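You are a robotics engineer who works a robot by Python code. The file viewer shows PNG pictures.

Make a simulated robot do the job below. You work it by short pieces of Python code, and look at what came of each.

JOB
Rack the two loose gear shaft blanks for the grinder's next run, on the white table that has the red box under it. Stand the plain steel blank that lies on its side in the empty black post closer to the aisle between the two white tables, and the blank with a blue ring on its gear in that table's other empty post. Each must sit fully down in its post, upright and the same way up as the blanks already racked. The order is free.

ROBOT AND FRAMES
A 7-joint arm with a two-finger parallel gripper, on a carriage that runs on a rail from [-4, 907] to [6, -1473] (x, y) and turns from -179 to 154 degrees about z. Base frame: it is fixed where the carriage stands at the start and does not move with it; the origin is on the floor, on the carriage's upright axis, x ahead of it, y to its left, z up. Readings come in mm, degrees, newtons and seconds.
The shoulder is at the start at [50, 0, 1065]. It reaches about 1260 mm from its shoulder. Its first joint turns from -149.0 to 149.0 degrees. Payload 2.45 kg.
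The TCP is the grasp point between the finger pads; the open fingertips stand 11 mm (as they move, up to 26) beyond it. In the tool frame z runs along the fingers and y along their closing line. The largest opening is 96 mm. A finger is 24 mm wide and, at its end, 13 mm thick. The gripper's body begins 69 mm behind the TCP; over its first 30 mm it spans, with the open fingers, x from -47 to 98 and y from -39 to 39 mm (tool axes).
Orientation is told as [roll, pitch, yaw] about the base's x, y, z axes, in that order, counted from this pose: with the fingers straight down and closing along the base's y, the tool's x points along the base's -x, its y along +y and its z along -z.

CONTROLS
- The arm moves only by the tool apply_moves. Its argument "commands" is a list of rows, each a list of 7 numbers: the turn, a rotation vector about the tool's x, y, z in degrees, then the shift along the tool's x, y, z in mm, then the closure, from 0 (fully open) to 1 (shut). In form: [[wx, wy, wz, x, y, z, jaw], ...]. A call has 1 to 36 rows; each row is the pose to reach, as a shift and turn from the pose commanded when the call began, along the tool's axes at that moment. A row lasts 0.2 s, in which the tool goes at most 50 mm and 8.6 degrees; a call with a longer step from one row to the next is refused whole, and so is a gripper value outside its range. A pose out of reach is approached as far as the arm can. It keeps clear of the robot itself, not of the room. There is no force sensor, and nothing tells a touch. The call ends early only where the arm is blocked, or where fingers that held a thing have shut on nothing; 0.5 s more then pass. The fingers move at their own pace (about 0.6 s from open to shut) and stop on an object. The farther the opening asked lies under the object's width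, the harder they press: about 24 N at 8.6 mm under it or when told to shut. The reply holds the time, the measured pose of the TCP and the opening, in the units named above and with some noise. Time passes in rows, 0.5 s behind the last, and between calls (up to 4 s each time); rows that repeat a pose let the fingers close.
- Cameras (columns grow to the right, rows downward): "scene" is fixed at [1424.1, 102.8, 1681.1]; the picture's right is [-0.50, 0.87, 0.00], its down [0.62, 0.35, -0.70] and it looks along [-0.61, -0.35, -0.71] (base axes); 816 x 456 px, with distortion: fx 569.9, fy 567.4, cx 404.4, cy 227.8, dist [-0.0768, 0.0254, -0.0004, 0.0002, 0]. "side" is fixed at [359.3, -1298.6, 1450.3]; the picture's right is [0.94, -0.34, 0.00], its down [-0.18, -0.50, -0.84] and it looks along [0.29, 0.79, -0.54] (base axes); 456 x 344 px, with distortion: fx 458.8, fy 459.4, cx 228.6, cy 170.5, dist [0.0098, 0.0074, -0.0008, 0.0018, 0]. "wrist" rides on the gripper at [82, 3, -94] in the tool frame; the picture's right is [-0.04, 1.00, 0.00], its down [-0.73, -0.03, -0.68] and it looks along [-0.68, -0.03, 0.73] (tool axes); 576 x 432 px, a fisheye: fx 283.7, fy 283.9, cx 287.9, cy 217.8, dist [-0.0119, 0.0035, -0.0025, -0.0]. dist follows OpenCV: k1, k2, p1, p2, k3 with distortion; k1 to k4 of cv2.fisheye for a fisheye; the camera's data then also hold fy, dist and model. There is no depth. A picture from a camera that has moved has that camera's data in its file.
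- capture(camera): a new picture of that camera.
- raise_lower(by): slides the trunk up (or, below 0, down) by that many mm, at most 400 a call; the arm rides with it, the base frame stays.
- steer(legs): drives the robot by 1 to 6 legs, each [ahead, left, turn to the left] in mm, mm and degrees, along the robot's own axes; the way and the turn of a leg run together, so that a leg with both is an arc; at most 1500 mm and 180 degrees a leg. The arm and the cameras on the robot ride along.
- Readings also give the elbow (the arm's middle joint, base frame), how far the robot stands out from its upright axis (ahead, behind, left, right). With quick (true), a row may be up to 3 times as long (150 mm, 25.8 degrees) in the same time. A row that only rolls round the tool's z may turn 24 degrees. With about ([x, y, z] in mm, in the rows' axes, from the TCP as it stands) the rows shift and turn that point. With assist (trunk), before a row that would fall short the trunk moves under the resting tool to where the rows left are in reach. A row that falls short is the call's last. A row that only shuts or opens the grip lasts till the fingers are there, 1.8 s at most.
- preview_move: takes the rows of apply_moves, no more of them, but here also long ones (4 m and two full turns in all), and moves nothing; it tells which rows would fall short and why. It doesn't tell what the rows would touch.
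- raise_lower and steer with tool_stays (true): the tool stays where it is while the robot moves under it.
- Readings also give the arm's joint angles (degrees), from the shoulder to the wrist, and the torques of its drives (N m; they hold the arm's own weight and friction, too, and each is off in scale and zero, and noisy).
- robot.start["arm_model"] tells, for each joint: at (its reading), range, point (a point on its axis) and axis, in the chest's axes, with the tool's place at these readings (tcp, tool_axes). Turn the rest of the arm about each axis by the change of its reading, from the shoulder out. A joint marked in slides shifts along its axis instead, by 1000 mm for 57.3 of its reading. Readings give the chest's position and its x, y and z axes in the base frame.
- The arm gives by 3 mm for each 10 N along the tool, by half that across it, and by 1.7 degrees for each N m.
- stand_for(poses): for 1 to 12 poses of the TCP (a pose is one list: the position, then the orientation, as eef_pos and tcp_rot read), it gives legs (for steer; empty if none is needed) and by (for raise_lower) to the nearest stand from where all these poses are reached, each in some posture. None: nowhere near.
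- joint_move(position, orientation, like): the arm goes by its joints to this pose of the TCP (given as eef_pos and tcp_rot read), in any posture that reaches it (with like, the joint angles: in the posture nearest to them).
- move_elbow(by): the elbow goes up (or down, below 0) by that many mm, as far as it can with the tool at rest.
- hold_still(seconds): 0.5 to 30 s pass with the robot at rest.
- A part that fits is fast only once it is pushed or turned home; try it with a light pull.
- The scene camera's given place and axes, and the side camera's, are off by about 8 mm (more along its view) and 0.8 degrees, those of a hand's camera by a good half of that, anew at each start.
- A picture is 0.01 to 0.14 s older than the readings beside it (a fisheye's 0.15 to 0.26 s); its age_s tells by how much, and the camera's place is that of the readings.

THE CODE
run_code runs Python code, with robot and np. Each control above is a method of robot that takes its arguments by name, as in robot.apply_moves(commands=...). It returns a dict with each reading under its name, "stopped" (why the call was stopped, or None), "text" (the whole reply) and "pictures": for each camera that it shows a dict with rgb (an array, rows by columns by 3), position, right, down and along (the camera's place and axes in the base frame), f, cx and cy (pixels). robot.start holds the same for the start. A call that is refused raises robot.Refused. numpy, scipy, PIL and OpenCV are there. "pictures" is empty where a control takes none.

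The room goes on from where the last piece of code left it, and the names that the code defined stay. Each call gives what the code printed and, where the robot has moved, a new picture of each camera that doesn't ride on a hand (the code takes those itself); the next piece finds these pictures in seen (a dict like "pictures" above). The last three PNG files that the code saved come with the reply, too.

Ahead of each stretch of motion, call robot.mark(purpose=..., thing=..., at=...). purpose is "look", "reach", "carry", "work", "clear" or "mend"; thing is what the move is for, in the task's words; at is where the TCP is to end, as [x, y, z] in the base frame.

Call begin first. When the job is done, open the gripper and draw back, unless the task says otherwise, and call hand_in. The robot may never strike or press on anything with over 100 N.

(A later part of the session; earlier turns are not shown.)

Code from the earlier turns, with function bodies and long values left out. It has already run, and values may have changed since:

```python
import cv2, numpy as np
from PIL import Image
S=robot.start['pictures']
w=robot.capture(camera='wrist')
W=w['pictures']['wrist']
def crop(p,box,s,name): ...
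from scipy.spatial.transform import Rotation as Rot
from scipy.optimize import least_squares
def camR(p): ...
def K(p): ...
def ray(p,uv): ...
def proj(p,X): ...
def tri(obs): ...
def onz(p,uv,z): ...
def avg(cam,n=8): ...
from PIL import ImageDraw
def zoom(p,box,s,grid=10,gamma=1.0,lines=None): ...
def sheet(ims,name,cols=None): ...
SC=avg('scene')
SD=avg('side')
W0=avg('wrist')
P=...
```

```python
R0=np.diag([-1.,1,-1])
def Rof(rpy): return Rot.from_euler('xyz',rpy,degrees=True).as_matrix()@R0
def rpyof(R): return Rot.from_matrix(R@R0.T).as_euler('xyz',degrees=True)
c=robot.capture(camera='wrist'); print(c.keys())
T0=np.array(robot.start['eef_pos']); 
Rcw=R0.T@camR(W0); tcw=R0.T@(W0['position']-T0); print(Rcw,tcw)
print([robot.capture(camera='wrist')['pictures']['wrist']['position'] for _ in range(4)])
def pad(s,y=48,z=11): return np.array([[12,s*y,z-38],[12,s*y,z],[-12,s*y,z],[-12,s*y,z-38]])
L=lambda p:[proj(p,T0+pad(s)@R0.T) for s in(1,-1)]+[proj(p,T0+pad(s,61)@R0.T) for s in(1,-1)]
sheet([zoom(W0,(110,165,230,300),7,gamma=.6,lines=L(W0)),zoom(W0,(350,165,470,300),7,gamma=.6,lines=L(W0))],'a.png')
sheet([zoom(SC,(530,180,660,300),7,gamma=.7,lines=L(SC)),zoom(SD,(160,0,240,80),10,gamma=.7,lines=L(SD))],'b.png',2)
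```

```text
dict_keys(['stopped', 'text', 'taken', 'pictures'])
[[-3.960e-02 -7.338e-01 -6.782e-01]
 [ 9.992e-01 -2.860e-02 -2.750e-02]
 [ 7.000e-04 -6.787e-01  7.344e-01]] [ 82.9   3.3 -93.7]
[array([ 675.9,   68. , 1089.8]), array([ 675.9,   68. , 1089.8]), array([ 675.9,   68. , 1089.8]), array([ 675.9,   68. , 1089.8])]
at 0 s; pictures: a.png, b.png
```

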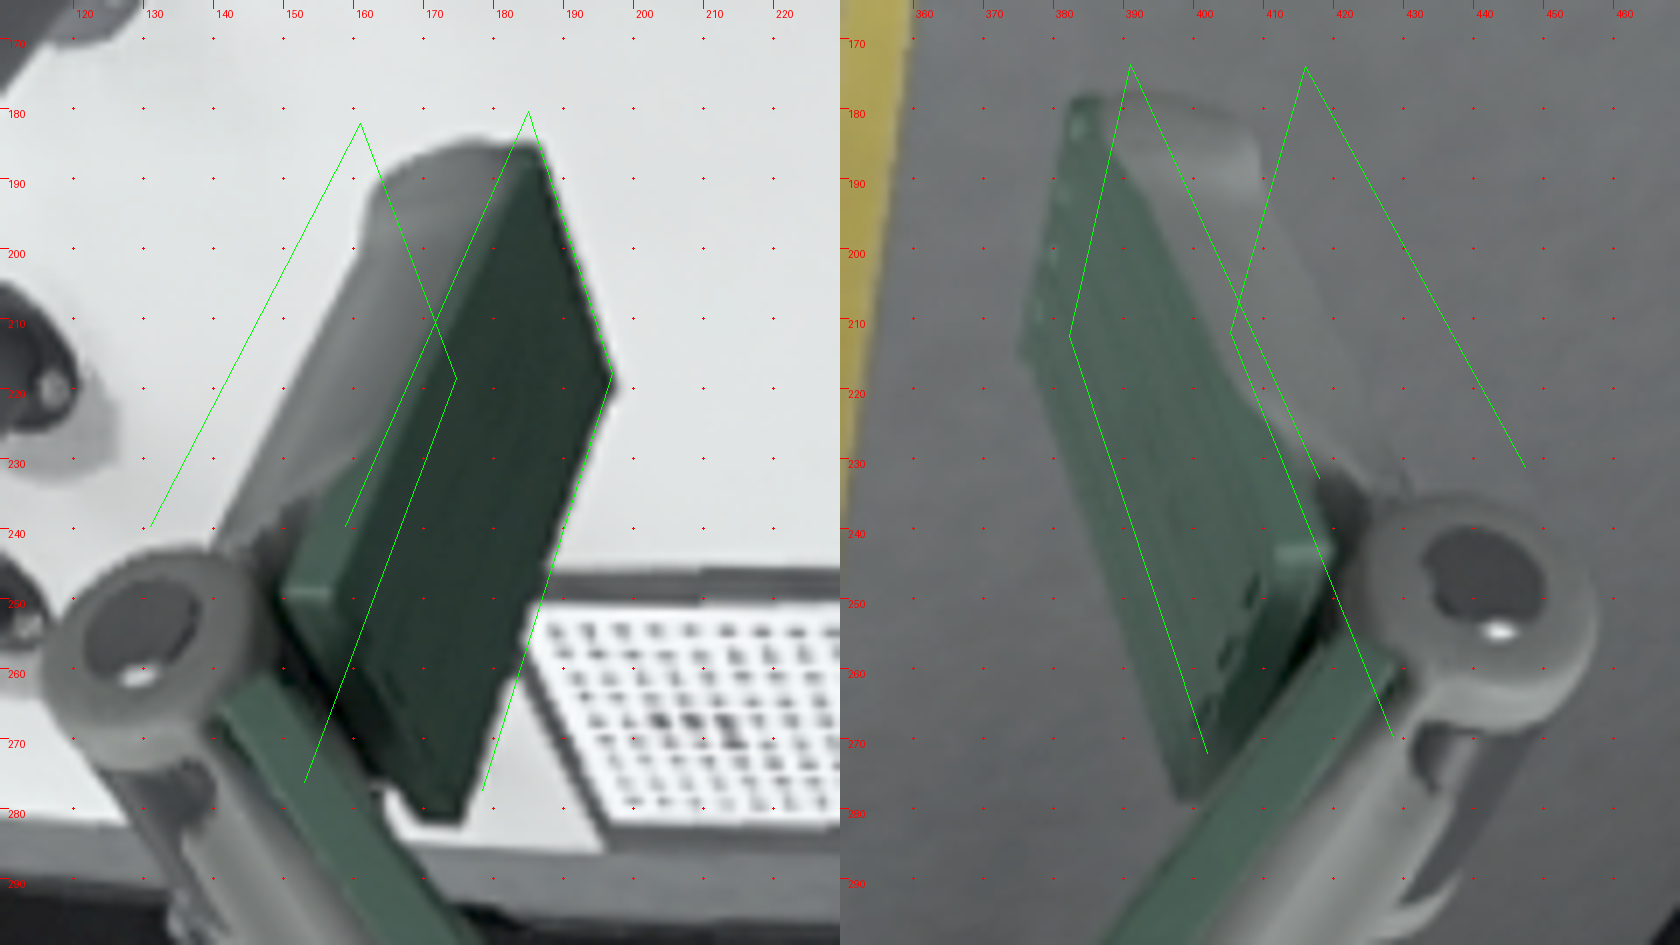

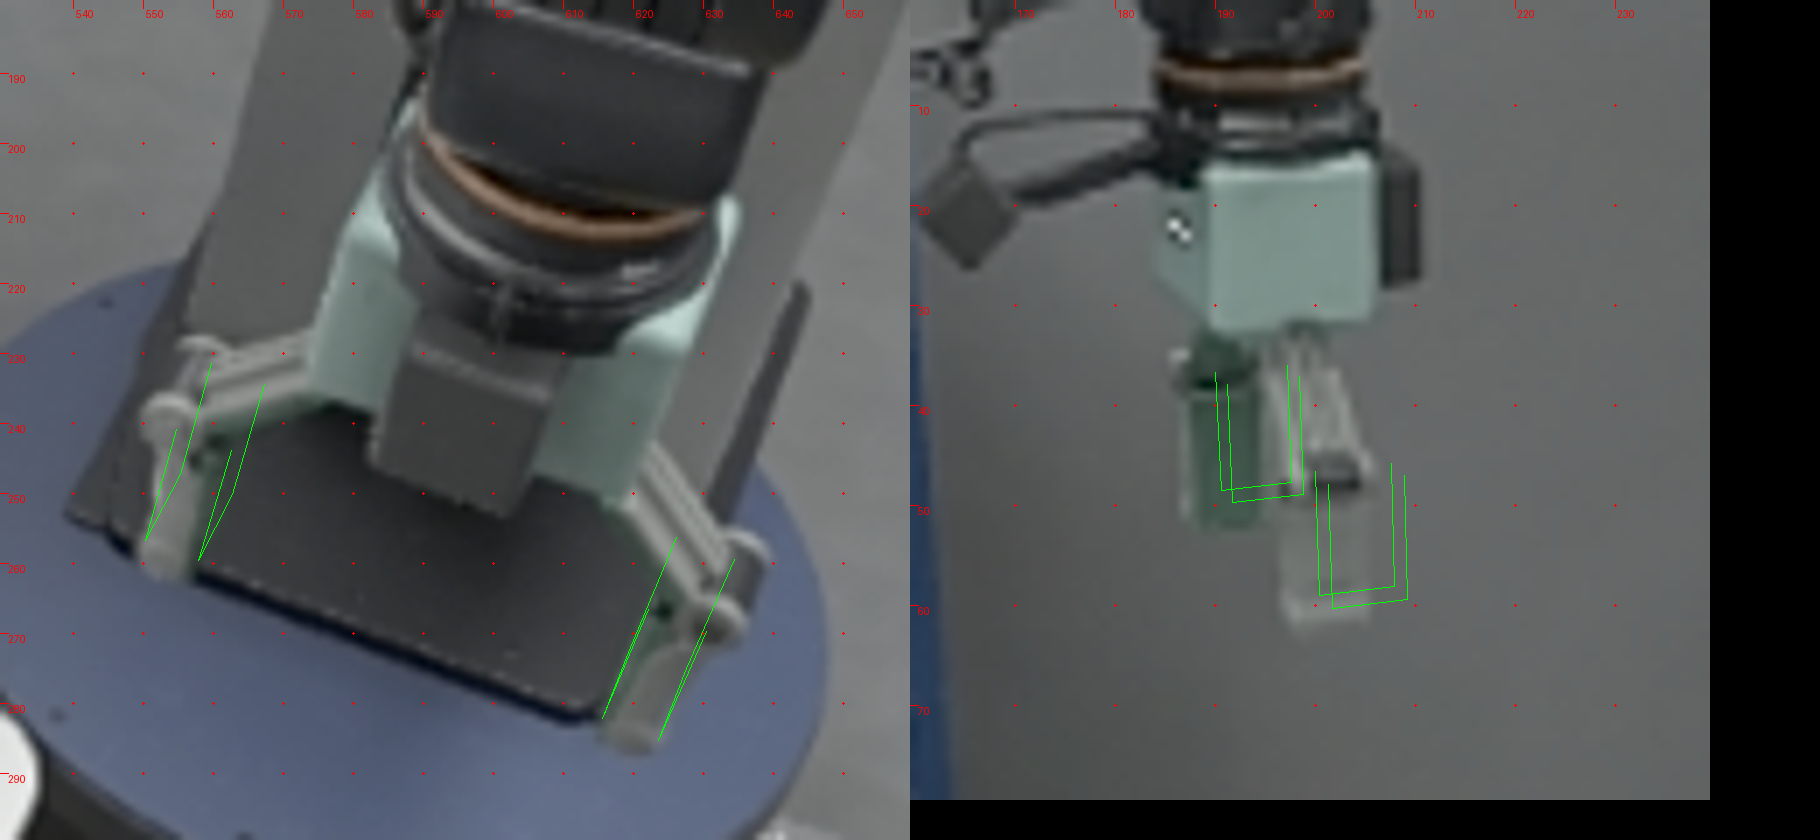

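```python
U,_,Vt=np.linalg.svd(Rcw); Rcw=U@Vt; tcw=np.array([82.4,3.0,-93.8])
def toolpose(w):
    U,_,Vt=np.linalg.svd(camR(w)); R=U@Vt@Rcw.T
    return w['position']-R@tcw,R
def rv(v): return Rot.from_rotvec(np.radians(v)).as_matrix()
def withpose(p,pos,R):
    q=dict(p); q['position']=pos; q['right'],q['down'],q['along']=R.T; return q
class BA:
    def __init__(s): s.v={}; s.pr={}; s.res={}
    def add(s,n,val,sig=None,mean=None):
        s.v[n]=np.atleast_1d(np.array(val,float))
        if sig is not None: s.pr[n]=(s.v[n].copy() if mean is None else np.array(mean,float),np.array(sig,float))
    def solve(s,free=None,only=None,loss='soft_l1'):
        ns=free or list(s.v); sz=np.cumsum([0]+[len(s.v[n]) for n in ns])
        rs=[s.res[k] for k in (only or s.res)]
        def un(x):
            v=dict(s.v); v.update({n:x[sz[i]:sz[i+1]] for i,n in enumerate(ns)}); return v
        def f(x):
            v=un(x)
            return np.concatenate([np.ravel(r(v)) for r in rs]+[(v[n]-m)/g for n,(m,g) in s.pr.items() if n in ns])
        o=least_squares(f,np.concatenate([s.v[n] for n in ns]),loss=loss,f_scale=2.,x_scale='jac')
        s.v=un(o.x); C=np.linalg.pinv(o.jac.T@o.jac); sd=np.sqrt(np.diag(C))
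        s.sd={n:sd[sz[i]:sz[i+1]] for i,n in enumerate(ns)}
        return o.cost
    def show(s,ns=None):
        for n in ns or s.sd: print(n,s.v[n].round(2),'+-',s.sd[n].round(2) if n in s.sd else '')
    def rms(s,pre=''):
        print({k:round(float(np.sqrt(np.mean(np.square(r(s.v))))),2) for k,r in s.res.items() if pre in k})
np.set_printoptions(suppress=True,linewidth=160)
B=BA(); V={'SC':SC,'SD':SD}
B.add('cSC',np.zeros(6),[5,5,9,.5,.5,.5]); B.add('cSD',np.zeros(6),[5,5,9,.5,.5,.5]); B.add('cW',np.zeros(6),[3,3,4.5,.3,.3,.3])
def addview(n,w):
    V[n]=w
    if n[0]=='W': w['T'],w['R']=toolpose(w); B.add('d'+n,np.zeros(6),[.3,.3,.3,.04,.04,.04])
def tool(v,n):
    d=v['d'+n]; return V[n]['T']+d[:3], rv(d[3:])@V[n]['R']
def camtool(v): return withpose(W0,tcw+Rcw@v['cW'][:3],Rcw@rv(v['cW'][3:]))
def cam(v,n):
    p=V[n]
    if n[0]=='W':
        T,R=tool(v,n); return withpose(p,T+R@(tcw+Rcw@v['cW'][:3]),R@Rcw@rv(v['cW'][3:]))
    c=v['c'+n[:2]]; R=camR(p); return withpose(p,p['position']+R@c[:3],R@rv(c[3:]))
addview('W0',W0)
def ob(name,view,fn,uv,sig=.4):
    uv=np.array(uv,float); B.res[name+'@'+view]=lambda v:(proj(cam(v,view),fn(v))-uv)/sig
B.add('A',[962,-531]);B.add('Bp',[919,-327]);B.add('blue',[643,-311]);B.add('R1',[1094,-437]);B.add('R2',[1220,-520])
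B.add('ztop',707);B.add('zfl',594);B.add('zbt',720);B.add('zbr',639);B.add('zR',808);B.add('corner',[520,-68]);B.add('zt',589)
B.add('pad',[11,40,48,11],[1,3,.4,.5])
xz=lambda a,z:(lambda v:np.r_[v[a],v[z]])
nm={id(SC):'SC',id(SD):'SD',id(W0):'W0'}
P['corner']=[(SC,(524.9,288.6)),(SD,(143.0,193.6))]
P['R1top']=[(SC,(230.6,348.2)),(SD,(372,160.9)),(W0,(74.0,275.9))]
P['R2top']=[(SC,(133.6,386.4)),(SD,(439.4,168.4)),(W0,(80.5,305.5))]
P['R1base']=[(SC,(253.3,405.4))]
for k,(a,z) in dict(blueTop=('blue','zbt'),blueRing=('blue','zbr'),Atop=('A','ztop'),Btop=('Bp','ztop'),Abase=('A','zfl'),Bbase=('Bp','zfl'),corner=('corner','zt'),R1top=('R1','zR'),R2top=('R2','zR'),R1base=('R1','zfl')).items():
    for p,uv in P[k]: ob(k,nm[id(p)],xz(a,z),uv,.6 if k[0]=='R' or 'base' in k or 'Ring' in k else .3)
def padpts(v):
    w,l,y,z=v['pad']; return np.array([[sx*w,sy*y,zz] for sy in(-1,1) for zz in (z,z-l) for sx in (1,-1)])
uvp=np.array([(186.6,185.2),(197.8,219.5),(157,249.2),(175.5,282.3),(382.5,178.7),(375,213.8),(411.7,243.4),(397.3,278.7)])
B.res['pads']=lambda v:(proj(camtool(v),padpts(v))-uvp)/.6
def tp(n,x): return lambda v:tool(v,n)[0]+tool(v,n)[1]@np.array(x,float)
ob('tipfar','SD',tp('W0',[0,48,11]),(191.2,52.3),.6); ob('tipnear','SD',tp('W0',[0,-57,11]),(201,62),.8)
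ob('tipL','SC',tp('W0',[-11,-48,11]),(556.6,262.8),1); ob('tipR','SC',tp('W0',[-11,48,11]),(614.6,285),1)
print(B.solve()); B.show(); B.rms()
```

```text
23.12732135942756
cSC [0.37 1.67 3.35 0.46 0.19 0.03] +- [3.49 3.22 4.57 0.18 0.18 0.17]
cSD [1.79 0.98 4.08 0.36 0.41 0.17] +- [4.17 4.27 7.02 0.18 0.17 0.18]
cW [ 2.69 -0.64 -5.91  0.28 -0.25 -0.09] +- [0.48 0.59 1.15 0.19 0.19 0.1 ]
dW0 [-0.01 -0.    0.01 -0.01 -0.01  0.  ] +- [0.3  0.3  0.3  0.04 0.04 0.04]
A [ 959.03 -532.47] +- [2.24 3.23]
Bp [ 917.96 -328.14] +- [1.79 2.24]
blue [ 643.56 -309.95] +- [1.62 2.16]
R1 [1092.29 -439.45] +- [2.46 2.92]
R2 [1235.68 -531.31] +- [3.1  3.51]
ztop [713.84] +- [2.05]
zfl [602.08] +- [2.71]
zbt [729.72] +- [1.88]
zbr [648.61] +- [2.49]
zR [814.1] +- [2.16]
corner [527.94 -69.67] +- [1.97 1.79]
zt [603.7] +- [2.65]
pad [11.3  42.13 48.18 10.9 ] +- [0.17 0.45 0.37 0.49]
{'blueTop@SC': 0.13, 'blueTop@SD': 0.29, 'blueTop@W0': 0.34, 'blueRing@SC': 0.6, 'blueRing@SD': 0.22, 'blueRing@W0': 0.5, 'Atop@SC': 0.68, 'Atop@SD': 0.13, 'Atop@W0': 0.34, 'Btop@SC': 0.38, 'Btop@SD': 0.24, 'Btop@W0': 0.78, 'Abase@SC': 0.36, 'Abase@SD': 0.13, 'Abase@W0': 0.54, 'Bbase@SC': 0.41, 'Bbase@SD': 0.13, 'Bbase@W0': 0.29, 'corner@SC': 0.2, 'corner@SD': 0.26, 'R1top@SC': 0.32, 'R1top@SD': 0.63, 'R1top@W0': 1.14, 'R2top@SC': 0.54, 'R2top@SD': 0.24, 'R2top@W0': 0.87, 'R1base@SC': 0.3, 'pads': 1.39, 'tipfar@SD': 0.64, 'tipnear@SD': 0.28, 'tipL@SC': 0.12, 'tipR@SC': 0.09}
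at 0 s; pictures: none, as the robot has not moved
```

```python
def basis(a):
    a=np.array(a,float); a/=np.linalg.norm(a); e=np.cross(a,[1,0,0] if abs(a[0])<.9 else [0,1,0]); e/=np.linalg.norm(e); return e,np.cross(a,e),a
def circ(c,a,r,n=60):
    e,f,a=basis(a); t=np.linspace(0,2*np.pi,n+1); return np.array(c)+r*(np.outer(np.cos(t),e)+np.outer(np.sin(t),f))
def cylsides(p,c0,c1,r):
    a=(c1-c0)/np.linalg.norm(c1-c0); d=p['position']-c0; d-=a*(d@a); D=np.linalg.norm(d); d/=D; n=np.cross(a,d)
    if D<=r: return []
    k=r/D; return [np.linspace(c0+r*(k*d+s*np.sqrt(1-k*k)*n),c1+r*(k*d+s*np.sqrt(1-k*k)*n),12) for s in(1,-1)]
def wire(p,c,a,segs):
    a=np.array(a,float); c=np.array(c,float); out=[]
    for s0,s1,r in segs:
        out+=[circ(c+a*s0,a,r),circ(c+a*s1,a,r)]+cylsides(p,c+a*s0,c+a*s1,r)
    return [proj(p,o) for o in out]
SEG=[(-52,-24,11),(-24,0,46),(0,53,15),(53,77,12.5)]
sc,sd,w0=[cam(B.v,n) for n in('SC','SD','W0')]
e1,r=tri([(sc,(316.8,214.8)),(sd,(215.5,325.3))]); print('shaft end',e1,r)
e2,r=tri([(sc,(352,213.5)),(sd,(197,276))]); print('stub end',e2,r,np.linalg.norm(e1-e2))
a=(e1-e2)/np.linalg.norm(e1-e2); print(a,np.degrees(np.arcsin(a[2])),np.degrees(np.arctan2(a[1],a[0])))
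cl=e1-77*a; print(cl)
cb=np.r_[B.v['blue'],B.v['zbt']-77]; Z=np.array([0,0,1.])
sheet([zoom(SC,(300,180,375,255),10,gamma=.6,lines=wire(sc,cl,a,SEG)),zoom(SC,(380,230,455,305),10,lines=wire(sc,cb,Z,SEG)),zoom(SD,(165,262,240,337),10,lines=wire(sd,cl,a,SEG)),zoom(SD,(165,180,240,255),10,lines=wire(sd,cb,Z,SEG))],'a.png',2)
cr=np.r_[B.v['R1'],B.v['zR']-77]
PS=[(-112,0,20),(-25,0,12),(-116,-112,38)]
pb=np.r_[B.v['Bp'],B.v['ztop']]
sheet([zoom(W0,(30,0,110,80),9,lines=wire(w0,cb,Z,SEG)),zoom(SC,(200,335,290,430),8,gamma=.7,lines=wire(sc,cr,Z,SEG)),zoom(SD,(335,150,405,220),10,lines=wire(sd,cr,Z,SEG)),zoom(SC,(310,315,385,390),10,gamma=.6,lines=wire(sc,pb,Z,PS))],'b.png',2)
```

```text
shaft end [ 574.77853443 -648.6372647   615.50179218] [array([ 0.4, -0.2]), array([0.6, 0.2])]
stub end [ 566.75833337 -537.76506613  665.46615872] [array([ 0., -0.]), array([ 0., -0.])] 121.87455010906643
[ 0.06580702 -0.90972396 -0.40996555] -24.20267050465603 -85.86258169941294
[ 569.71139383 -578.58851964  647.06913926]
at 0 s; pictures: a.png, b.png
```

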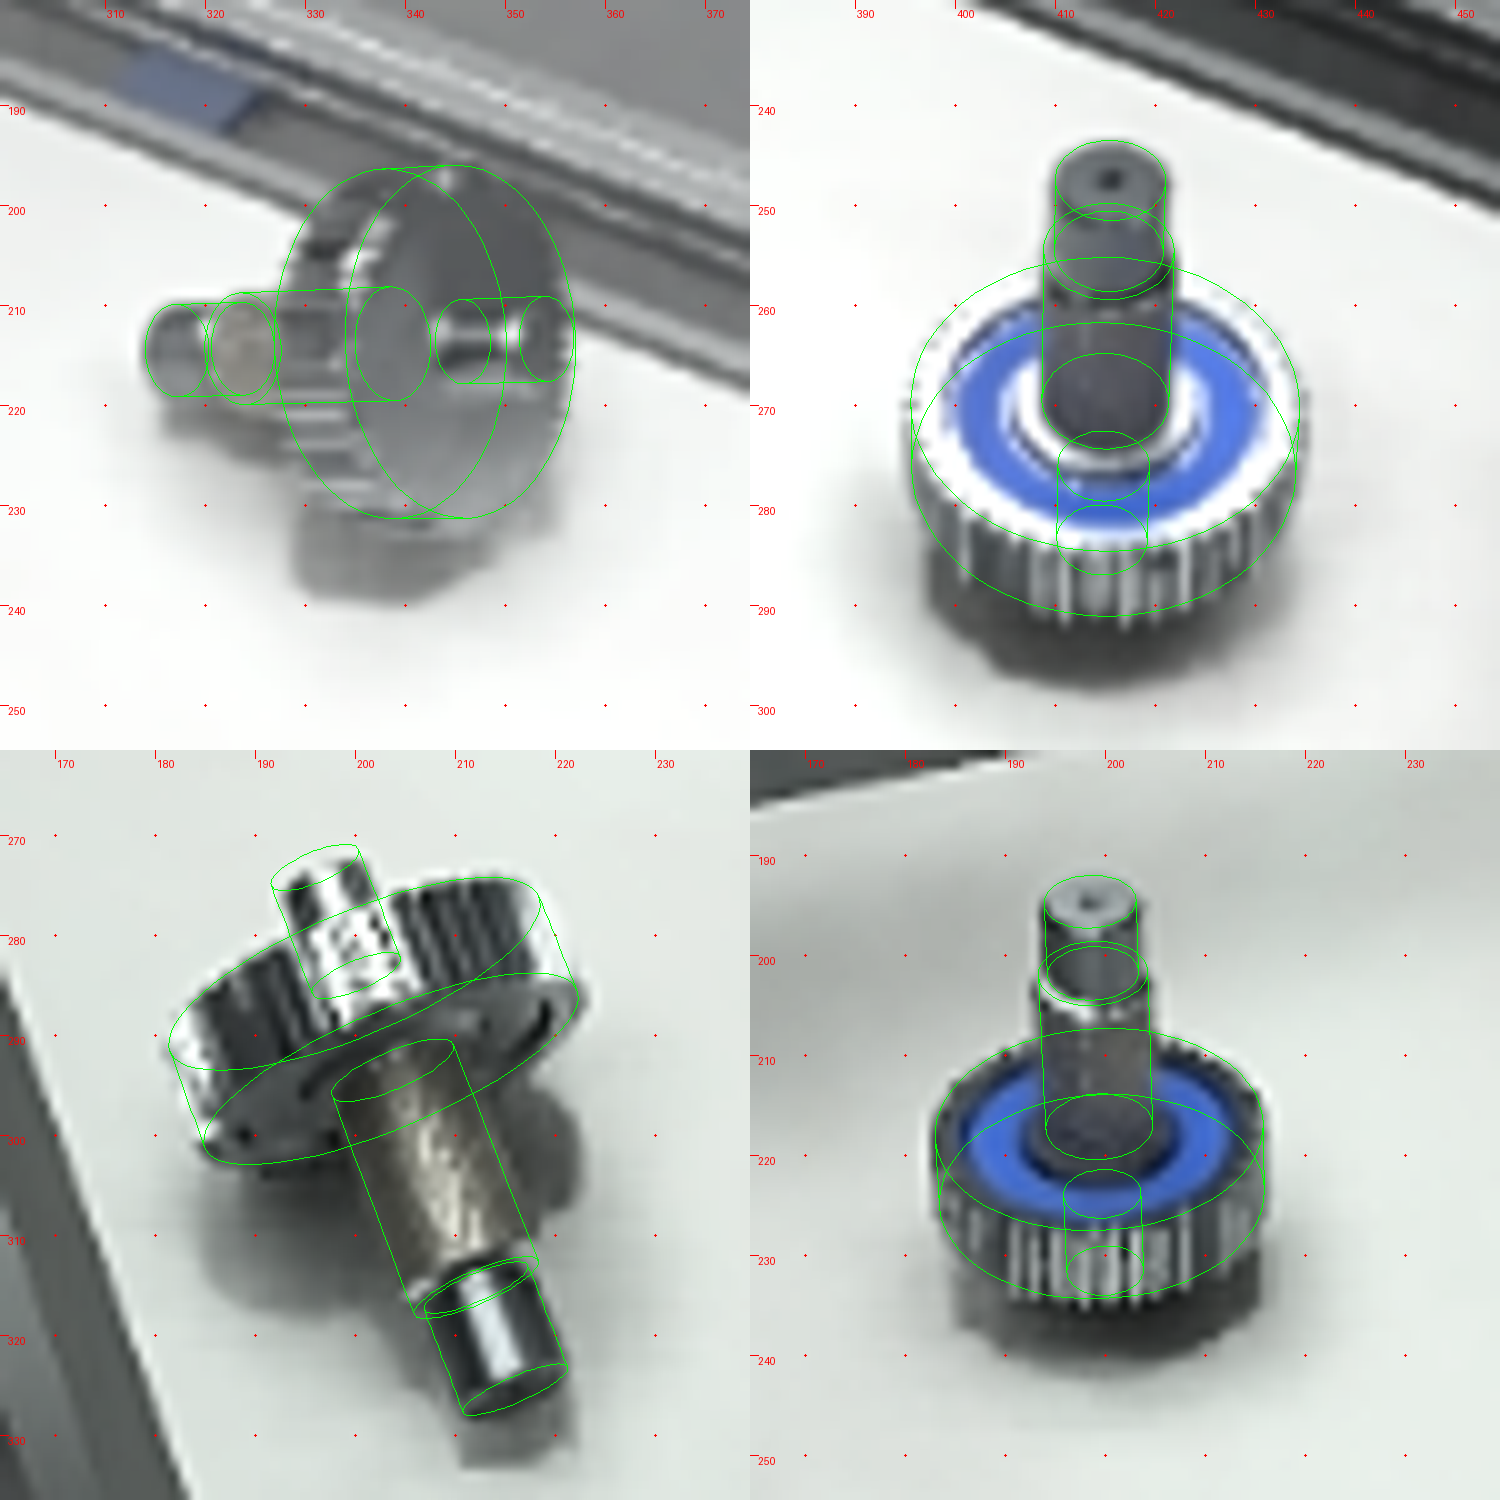

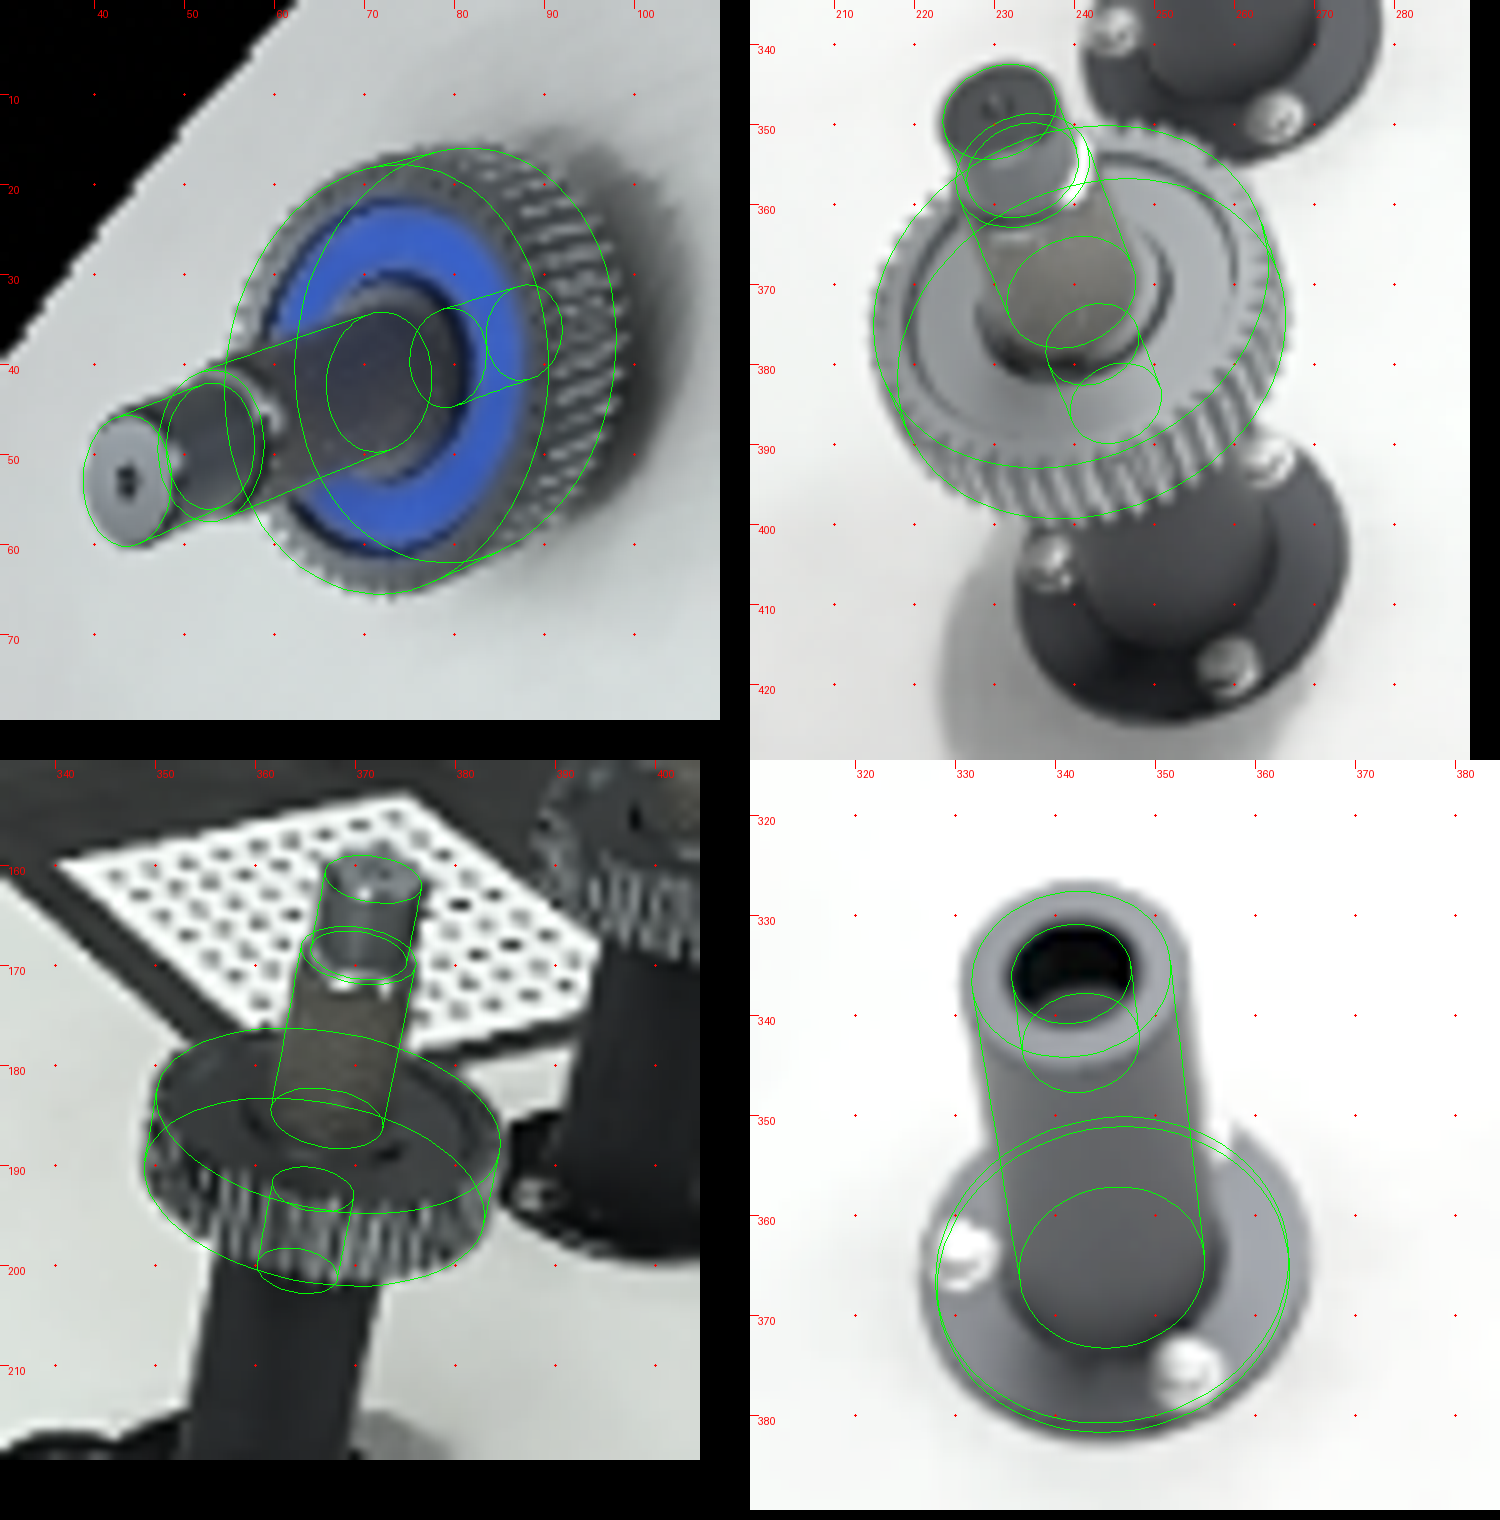

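```python
from scipy.interpolate import PchipInterpolator
from scipy.special import comb
cmdT=W0['T'].copy(); cmdR=R0.copy(); cmdJ=0.
def rows_of(poses):
    return [list(map(float,np.r_[np.degrees(Rot.from_matrix(cmdR.T@R).as_rotvec()),cmdR.T@(T-cmdT),np.clip(j,0,1)])) for T,R,j in poses]
def brief(r): print(r['stopped'],{k:r[k] for k in('time_s','eef_pos','tcp_rot','opening','joint angles','joint torques','chest position') if k in r})
def run(poses,**kw):
    global cmdT,cmdR,cmdJ,last
    last=robot.apply_moves(commands=rows_of(poses),**kw)
    if last['stopped'] is None: cmdT,cmdR,cmdJ=np.array(poses[-1][0],float),poses[-1][1],poses[-1][2]
    else: print(last['text'])
    brief(last); print('cmd',cmdT.round(1),rpyof(cmdR).round(1)); return last
def bez(C,u):
    C=np.array(C,float); n=len(C)-1; return sum(comb(n,i)*u**i*(1-u)**(n-i)*C[i] for i in range(n+1))
sm=lambda t:(lambda x:x*x*(3-2*x))(np.clip(t,0,1))
def path(ctrl,R1=None,j1=None,step=42,ang=7.5,rspan=(0,1),jspan=(0,1),start=None,nmin=2):
    T,R,J=start or (cmdT,cmdR,cmdJ); R1=R if R1 is None else R1; j1=J if j1 is None else j1
    w=Rot.from_matrix(R1@R.T).as_rotvec(); C=[T]+list(ctrl)
    us=np.linspace(0,1,400); ps=np.array([bez(C,u) for u in us]); s=np.r_[0,np.cumsum(np.linalg.norm(np.diff(ps,axis=0),axis=1))]+us*1e-6; s/=s[-1]
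    for n in range(nmin,80):
        out=[]
        for t in np.linspace(0,1,n+1):
            u=np.interp(sm(t),s,us)
            out.append((bez(C,u),Rot.from_rotvec(w*sm((t-rspan[0])/(rspan[1]-rspan[0]))).as_matrix()@R,J+(j1-J)*np.clip((t-jspan[0])/(jspan[1]-jspan[0]),0,1)))
        if all(np.linalg.norm(b[0]-a[0])<=step and np.degrees(Rot.from_matrix(b[1]@a[1].T).magnitude())<=ang for a,b in zip(out,out[1:])): return out[1:]
jaw=lambda mm:1-mm/96
bx,by=B.v['blue']
pl=path([(700,-130,990),(bx,by,930),(bx,by,775)],j1=jaw(62),jspan=(.4,.8))
print(len(pl)); print(robot.preview_move(commands=rows_of(pl))['text'])
robot.mark(purpose='reach',thing='blank with a blue ring',at=[bx,by,688])
run(pl)
addview('W1',avg('wrist')); W1=V['W1']; print(W1['T'],rpyof(W1['R']))
SEG=[(-49,-24,11),(-24,0,46.5),(0,52,15.5),(52,78.5,13)]; PS=[(-112,0,22.5),(-25,0,13),(-116,-112,42)]
def allwire(p):
    v=B.v; return wire(p,np.r_[v['A'],v['ztop']],Z,PS)+wire(p,np.r_[v['Bp'],v['ztop']],Z,PS)+wire(p,np.r_[v['R1'],v['zR']-78.5],Z,SEG[1:])
w=cam(B.v,'W1'); cb=np.r_[B.v['blue'],B.v['zbt']-78.5]
zoom(W1,(0,0,576,432),3,grid=50,gamma=.8,lines=allwire(w)+wire(w,cb,Z,SEG)+wire(w,cl,a,SEG)).save('a.png')
```

```text
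18
every row is in reach
None {'time_s': 4.0, 'eef_pos': [644.0, -310.5, 775.9], 'tcp_rot': [0.0, -0.2, 0.1], 'opening': 63.1, 'joint angles': [27.6, 83.8, 7.3, 4.8, 0.1, -83.6, -27.7], 'joint torques': [-1.91, 25.79, -4.36, -2.78, 0.1, 0.31, -0.31], 'chest position': [-0.1, 0.1, 1064.3]}
cmd [ 643.6 -310.   775. ] [0. 0. 0.]
[ 642.96324882 -308.77617018  774.77377483] [-0.05881221 -0.25706834  0.10903305]
at 4 s; pictures: scene, side, a.png
```

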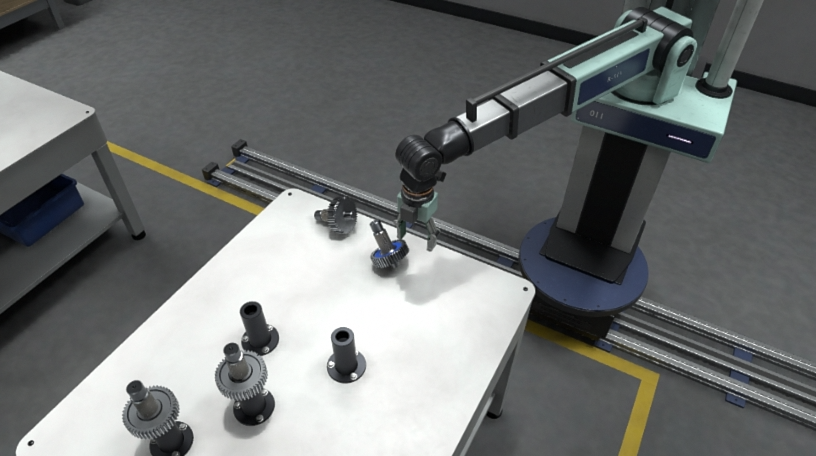

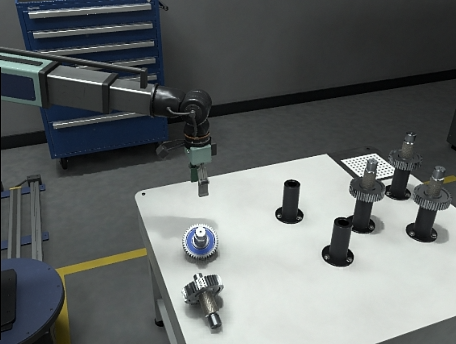

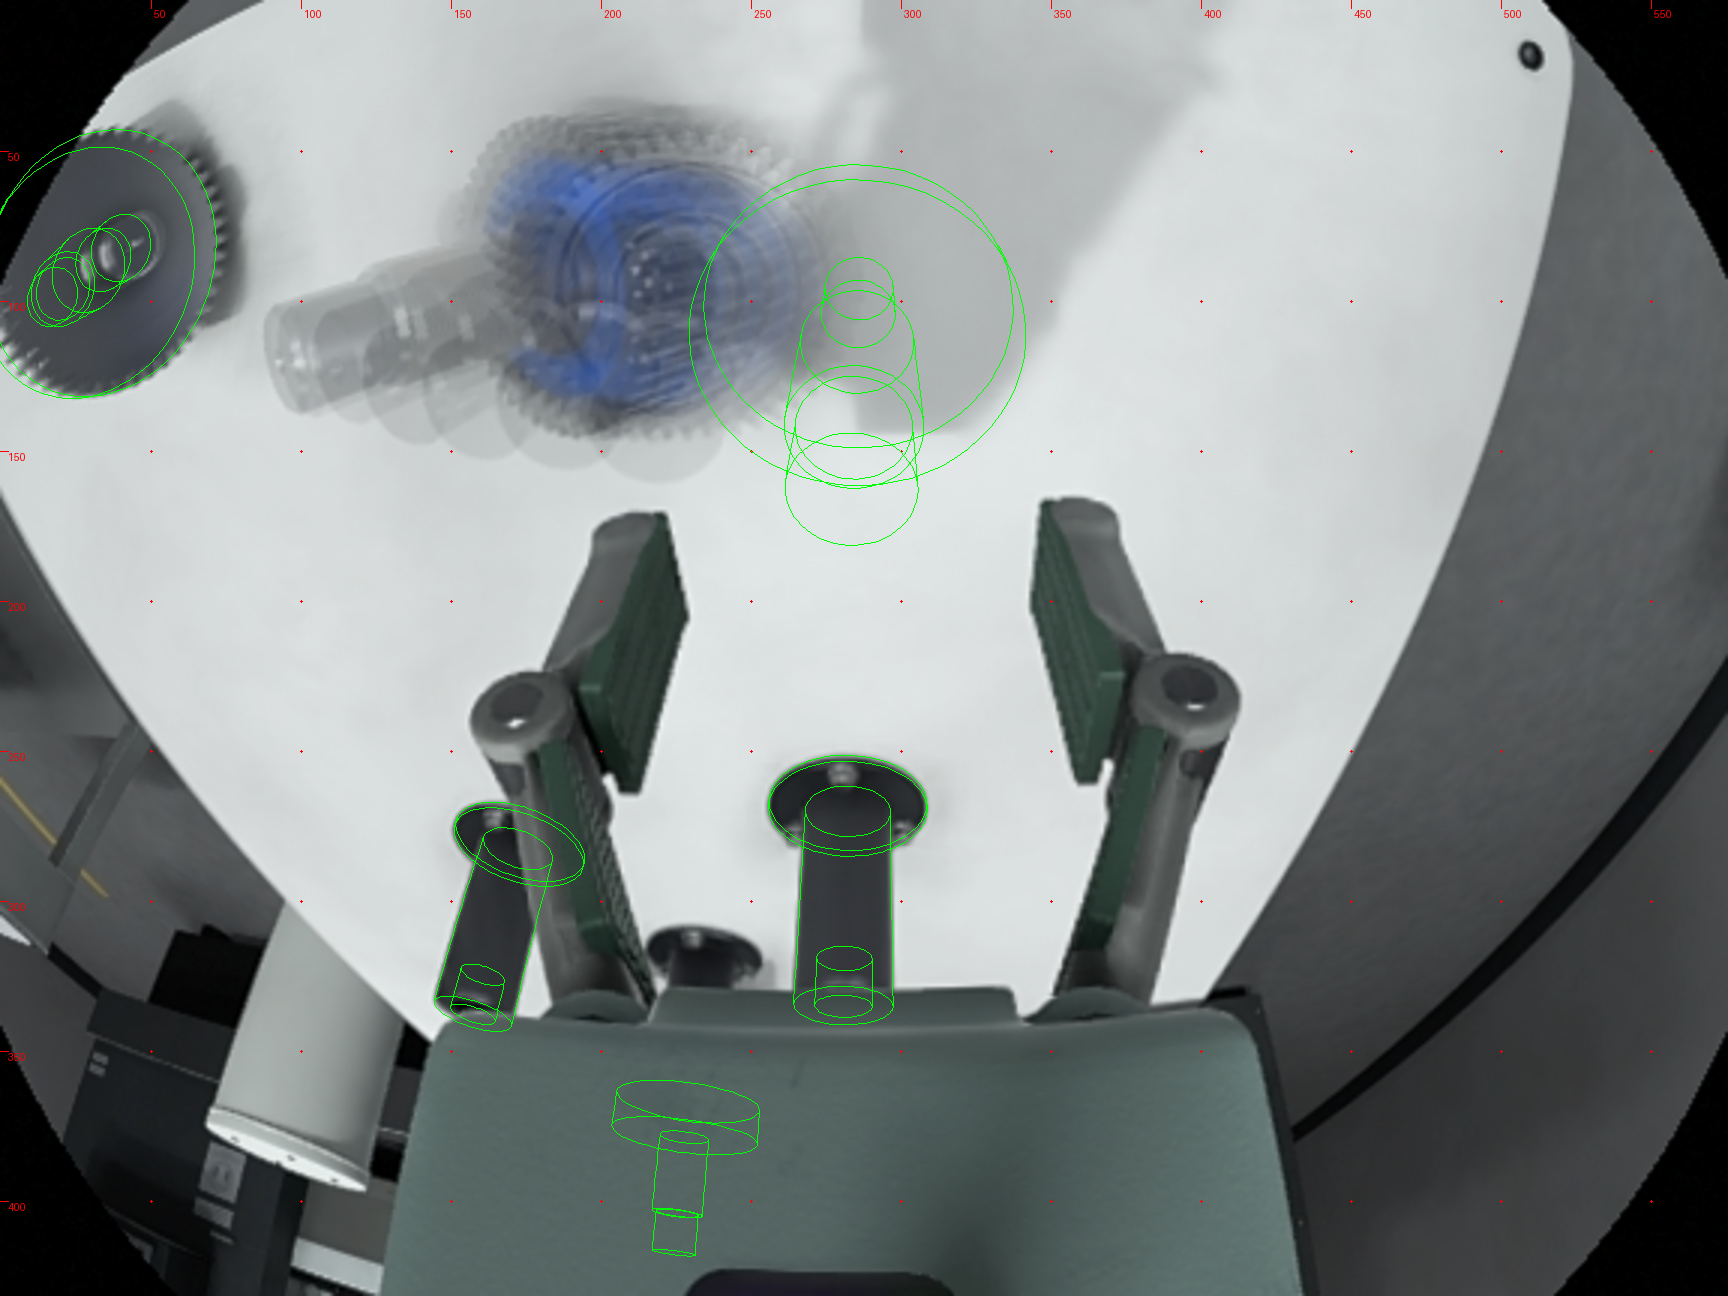

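```python
ws=[robot.capture(camera='wrist')['pictures']['wrist'] for _ in range(3)]
print([np.abs(ws[0]['rgb'].astype(float)-w['rgb']).mean() for w in ws],[w['age_s'] for w in ws],[w['position'] for w in ws])
s1=robot.capture(camera='scene')['pictures']['scene']; d1=robot.capture(camera='side')['pictures']['side']
zoom(ws[-1],(0,0,576,432),3,grid=50,gamma=.8).save('a.png')
sheet([zoom(s1,(300,180,460,300),6),zoom(d1,(140,160,260,340),4),zoom(seen['scene'],(300,180,460,300),6),zoom(seen['side'],(140,160,260,340),4)],'b.png',2)
```

```text
[np.float64(0.0), np.float64(9.613344210819616), np.float64(11.7853156614369)] [0.242, 0.242, 0.242] [array([ 560.2, -305.8,  868.4]), array([ 560.2, -305.8,  868.4]), array([ 560.2, -305.8,  868.4])]
at 5 s; pictures: a.png, b.png
```

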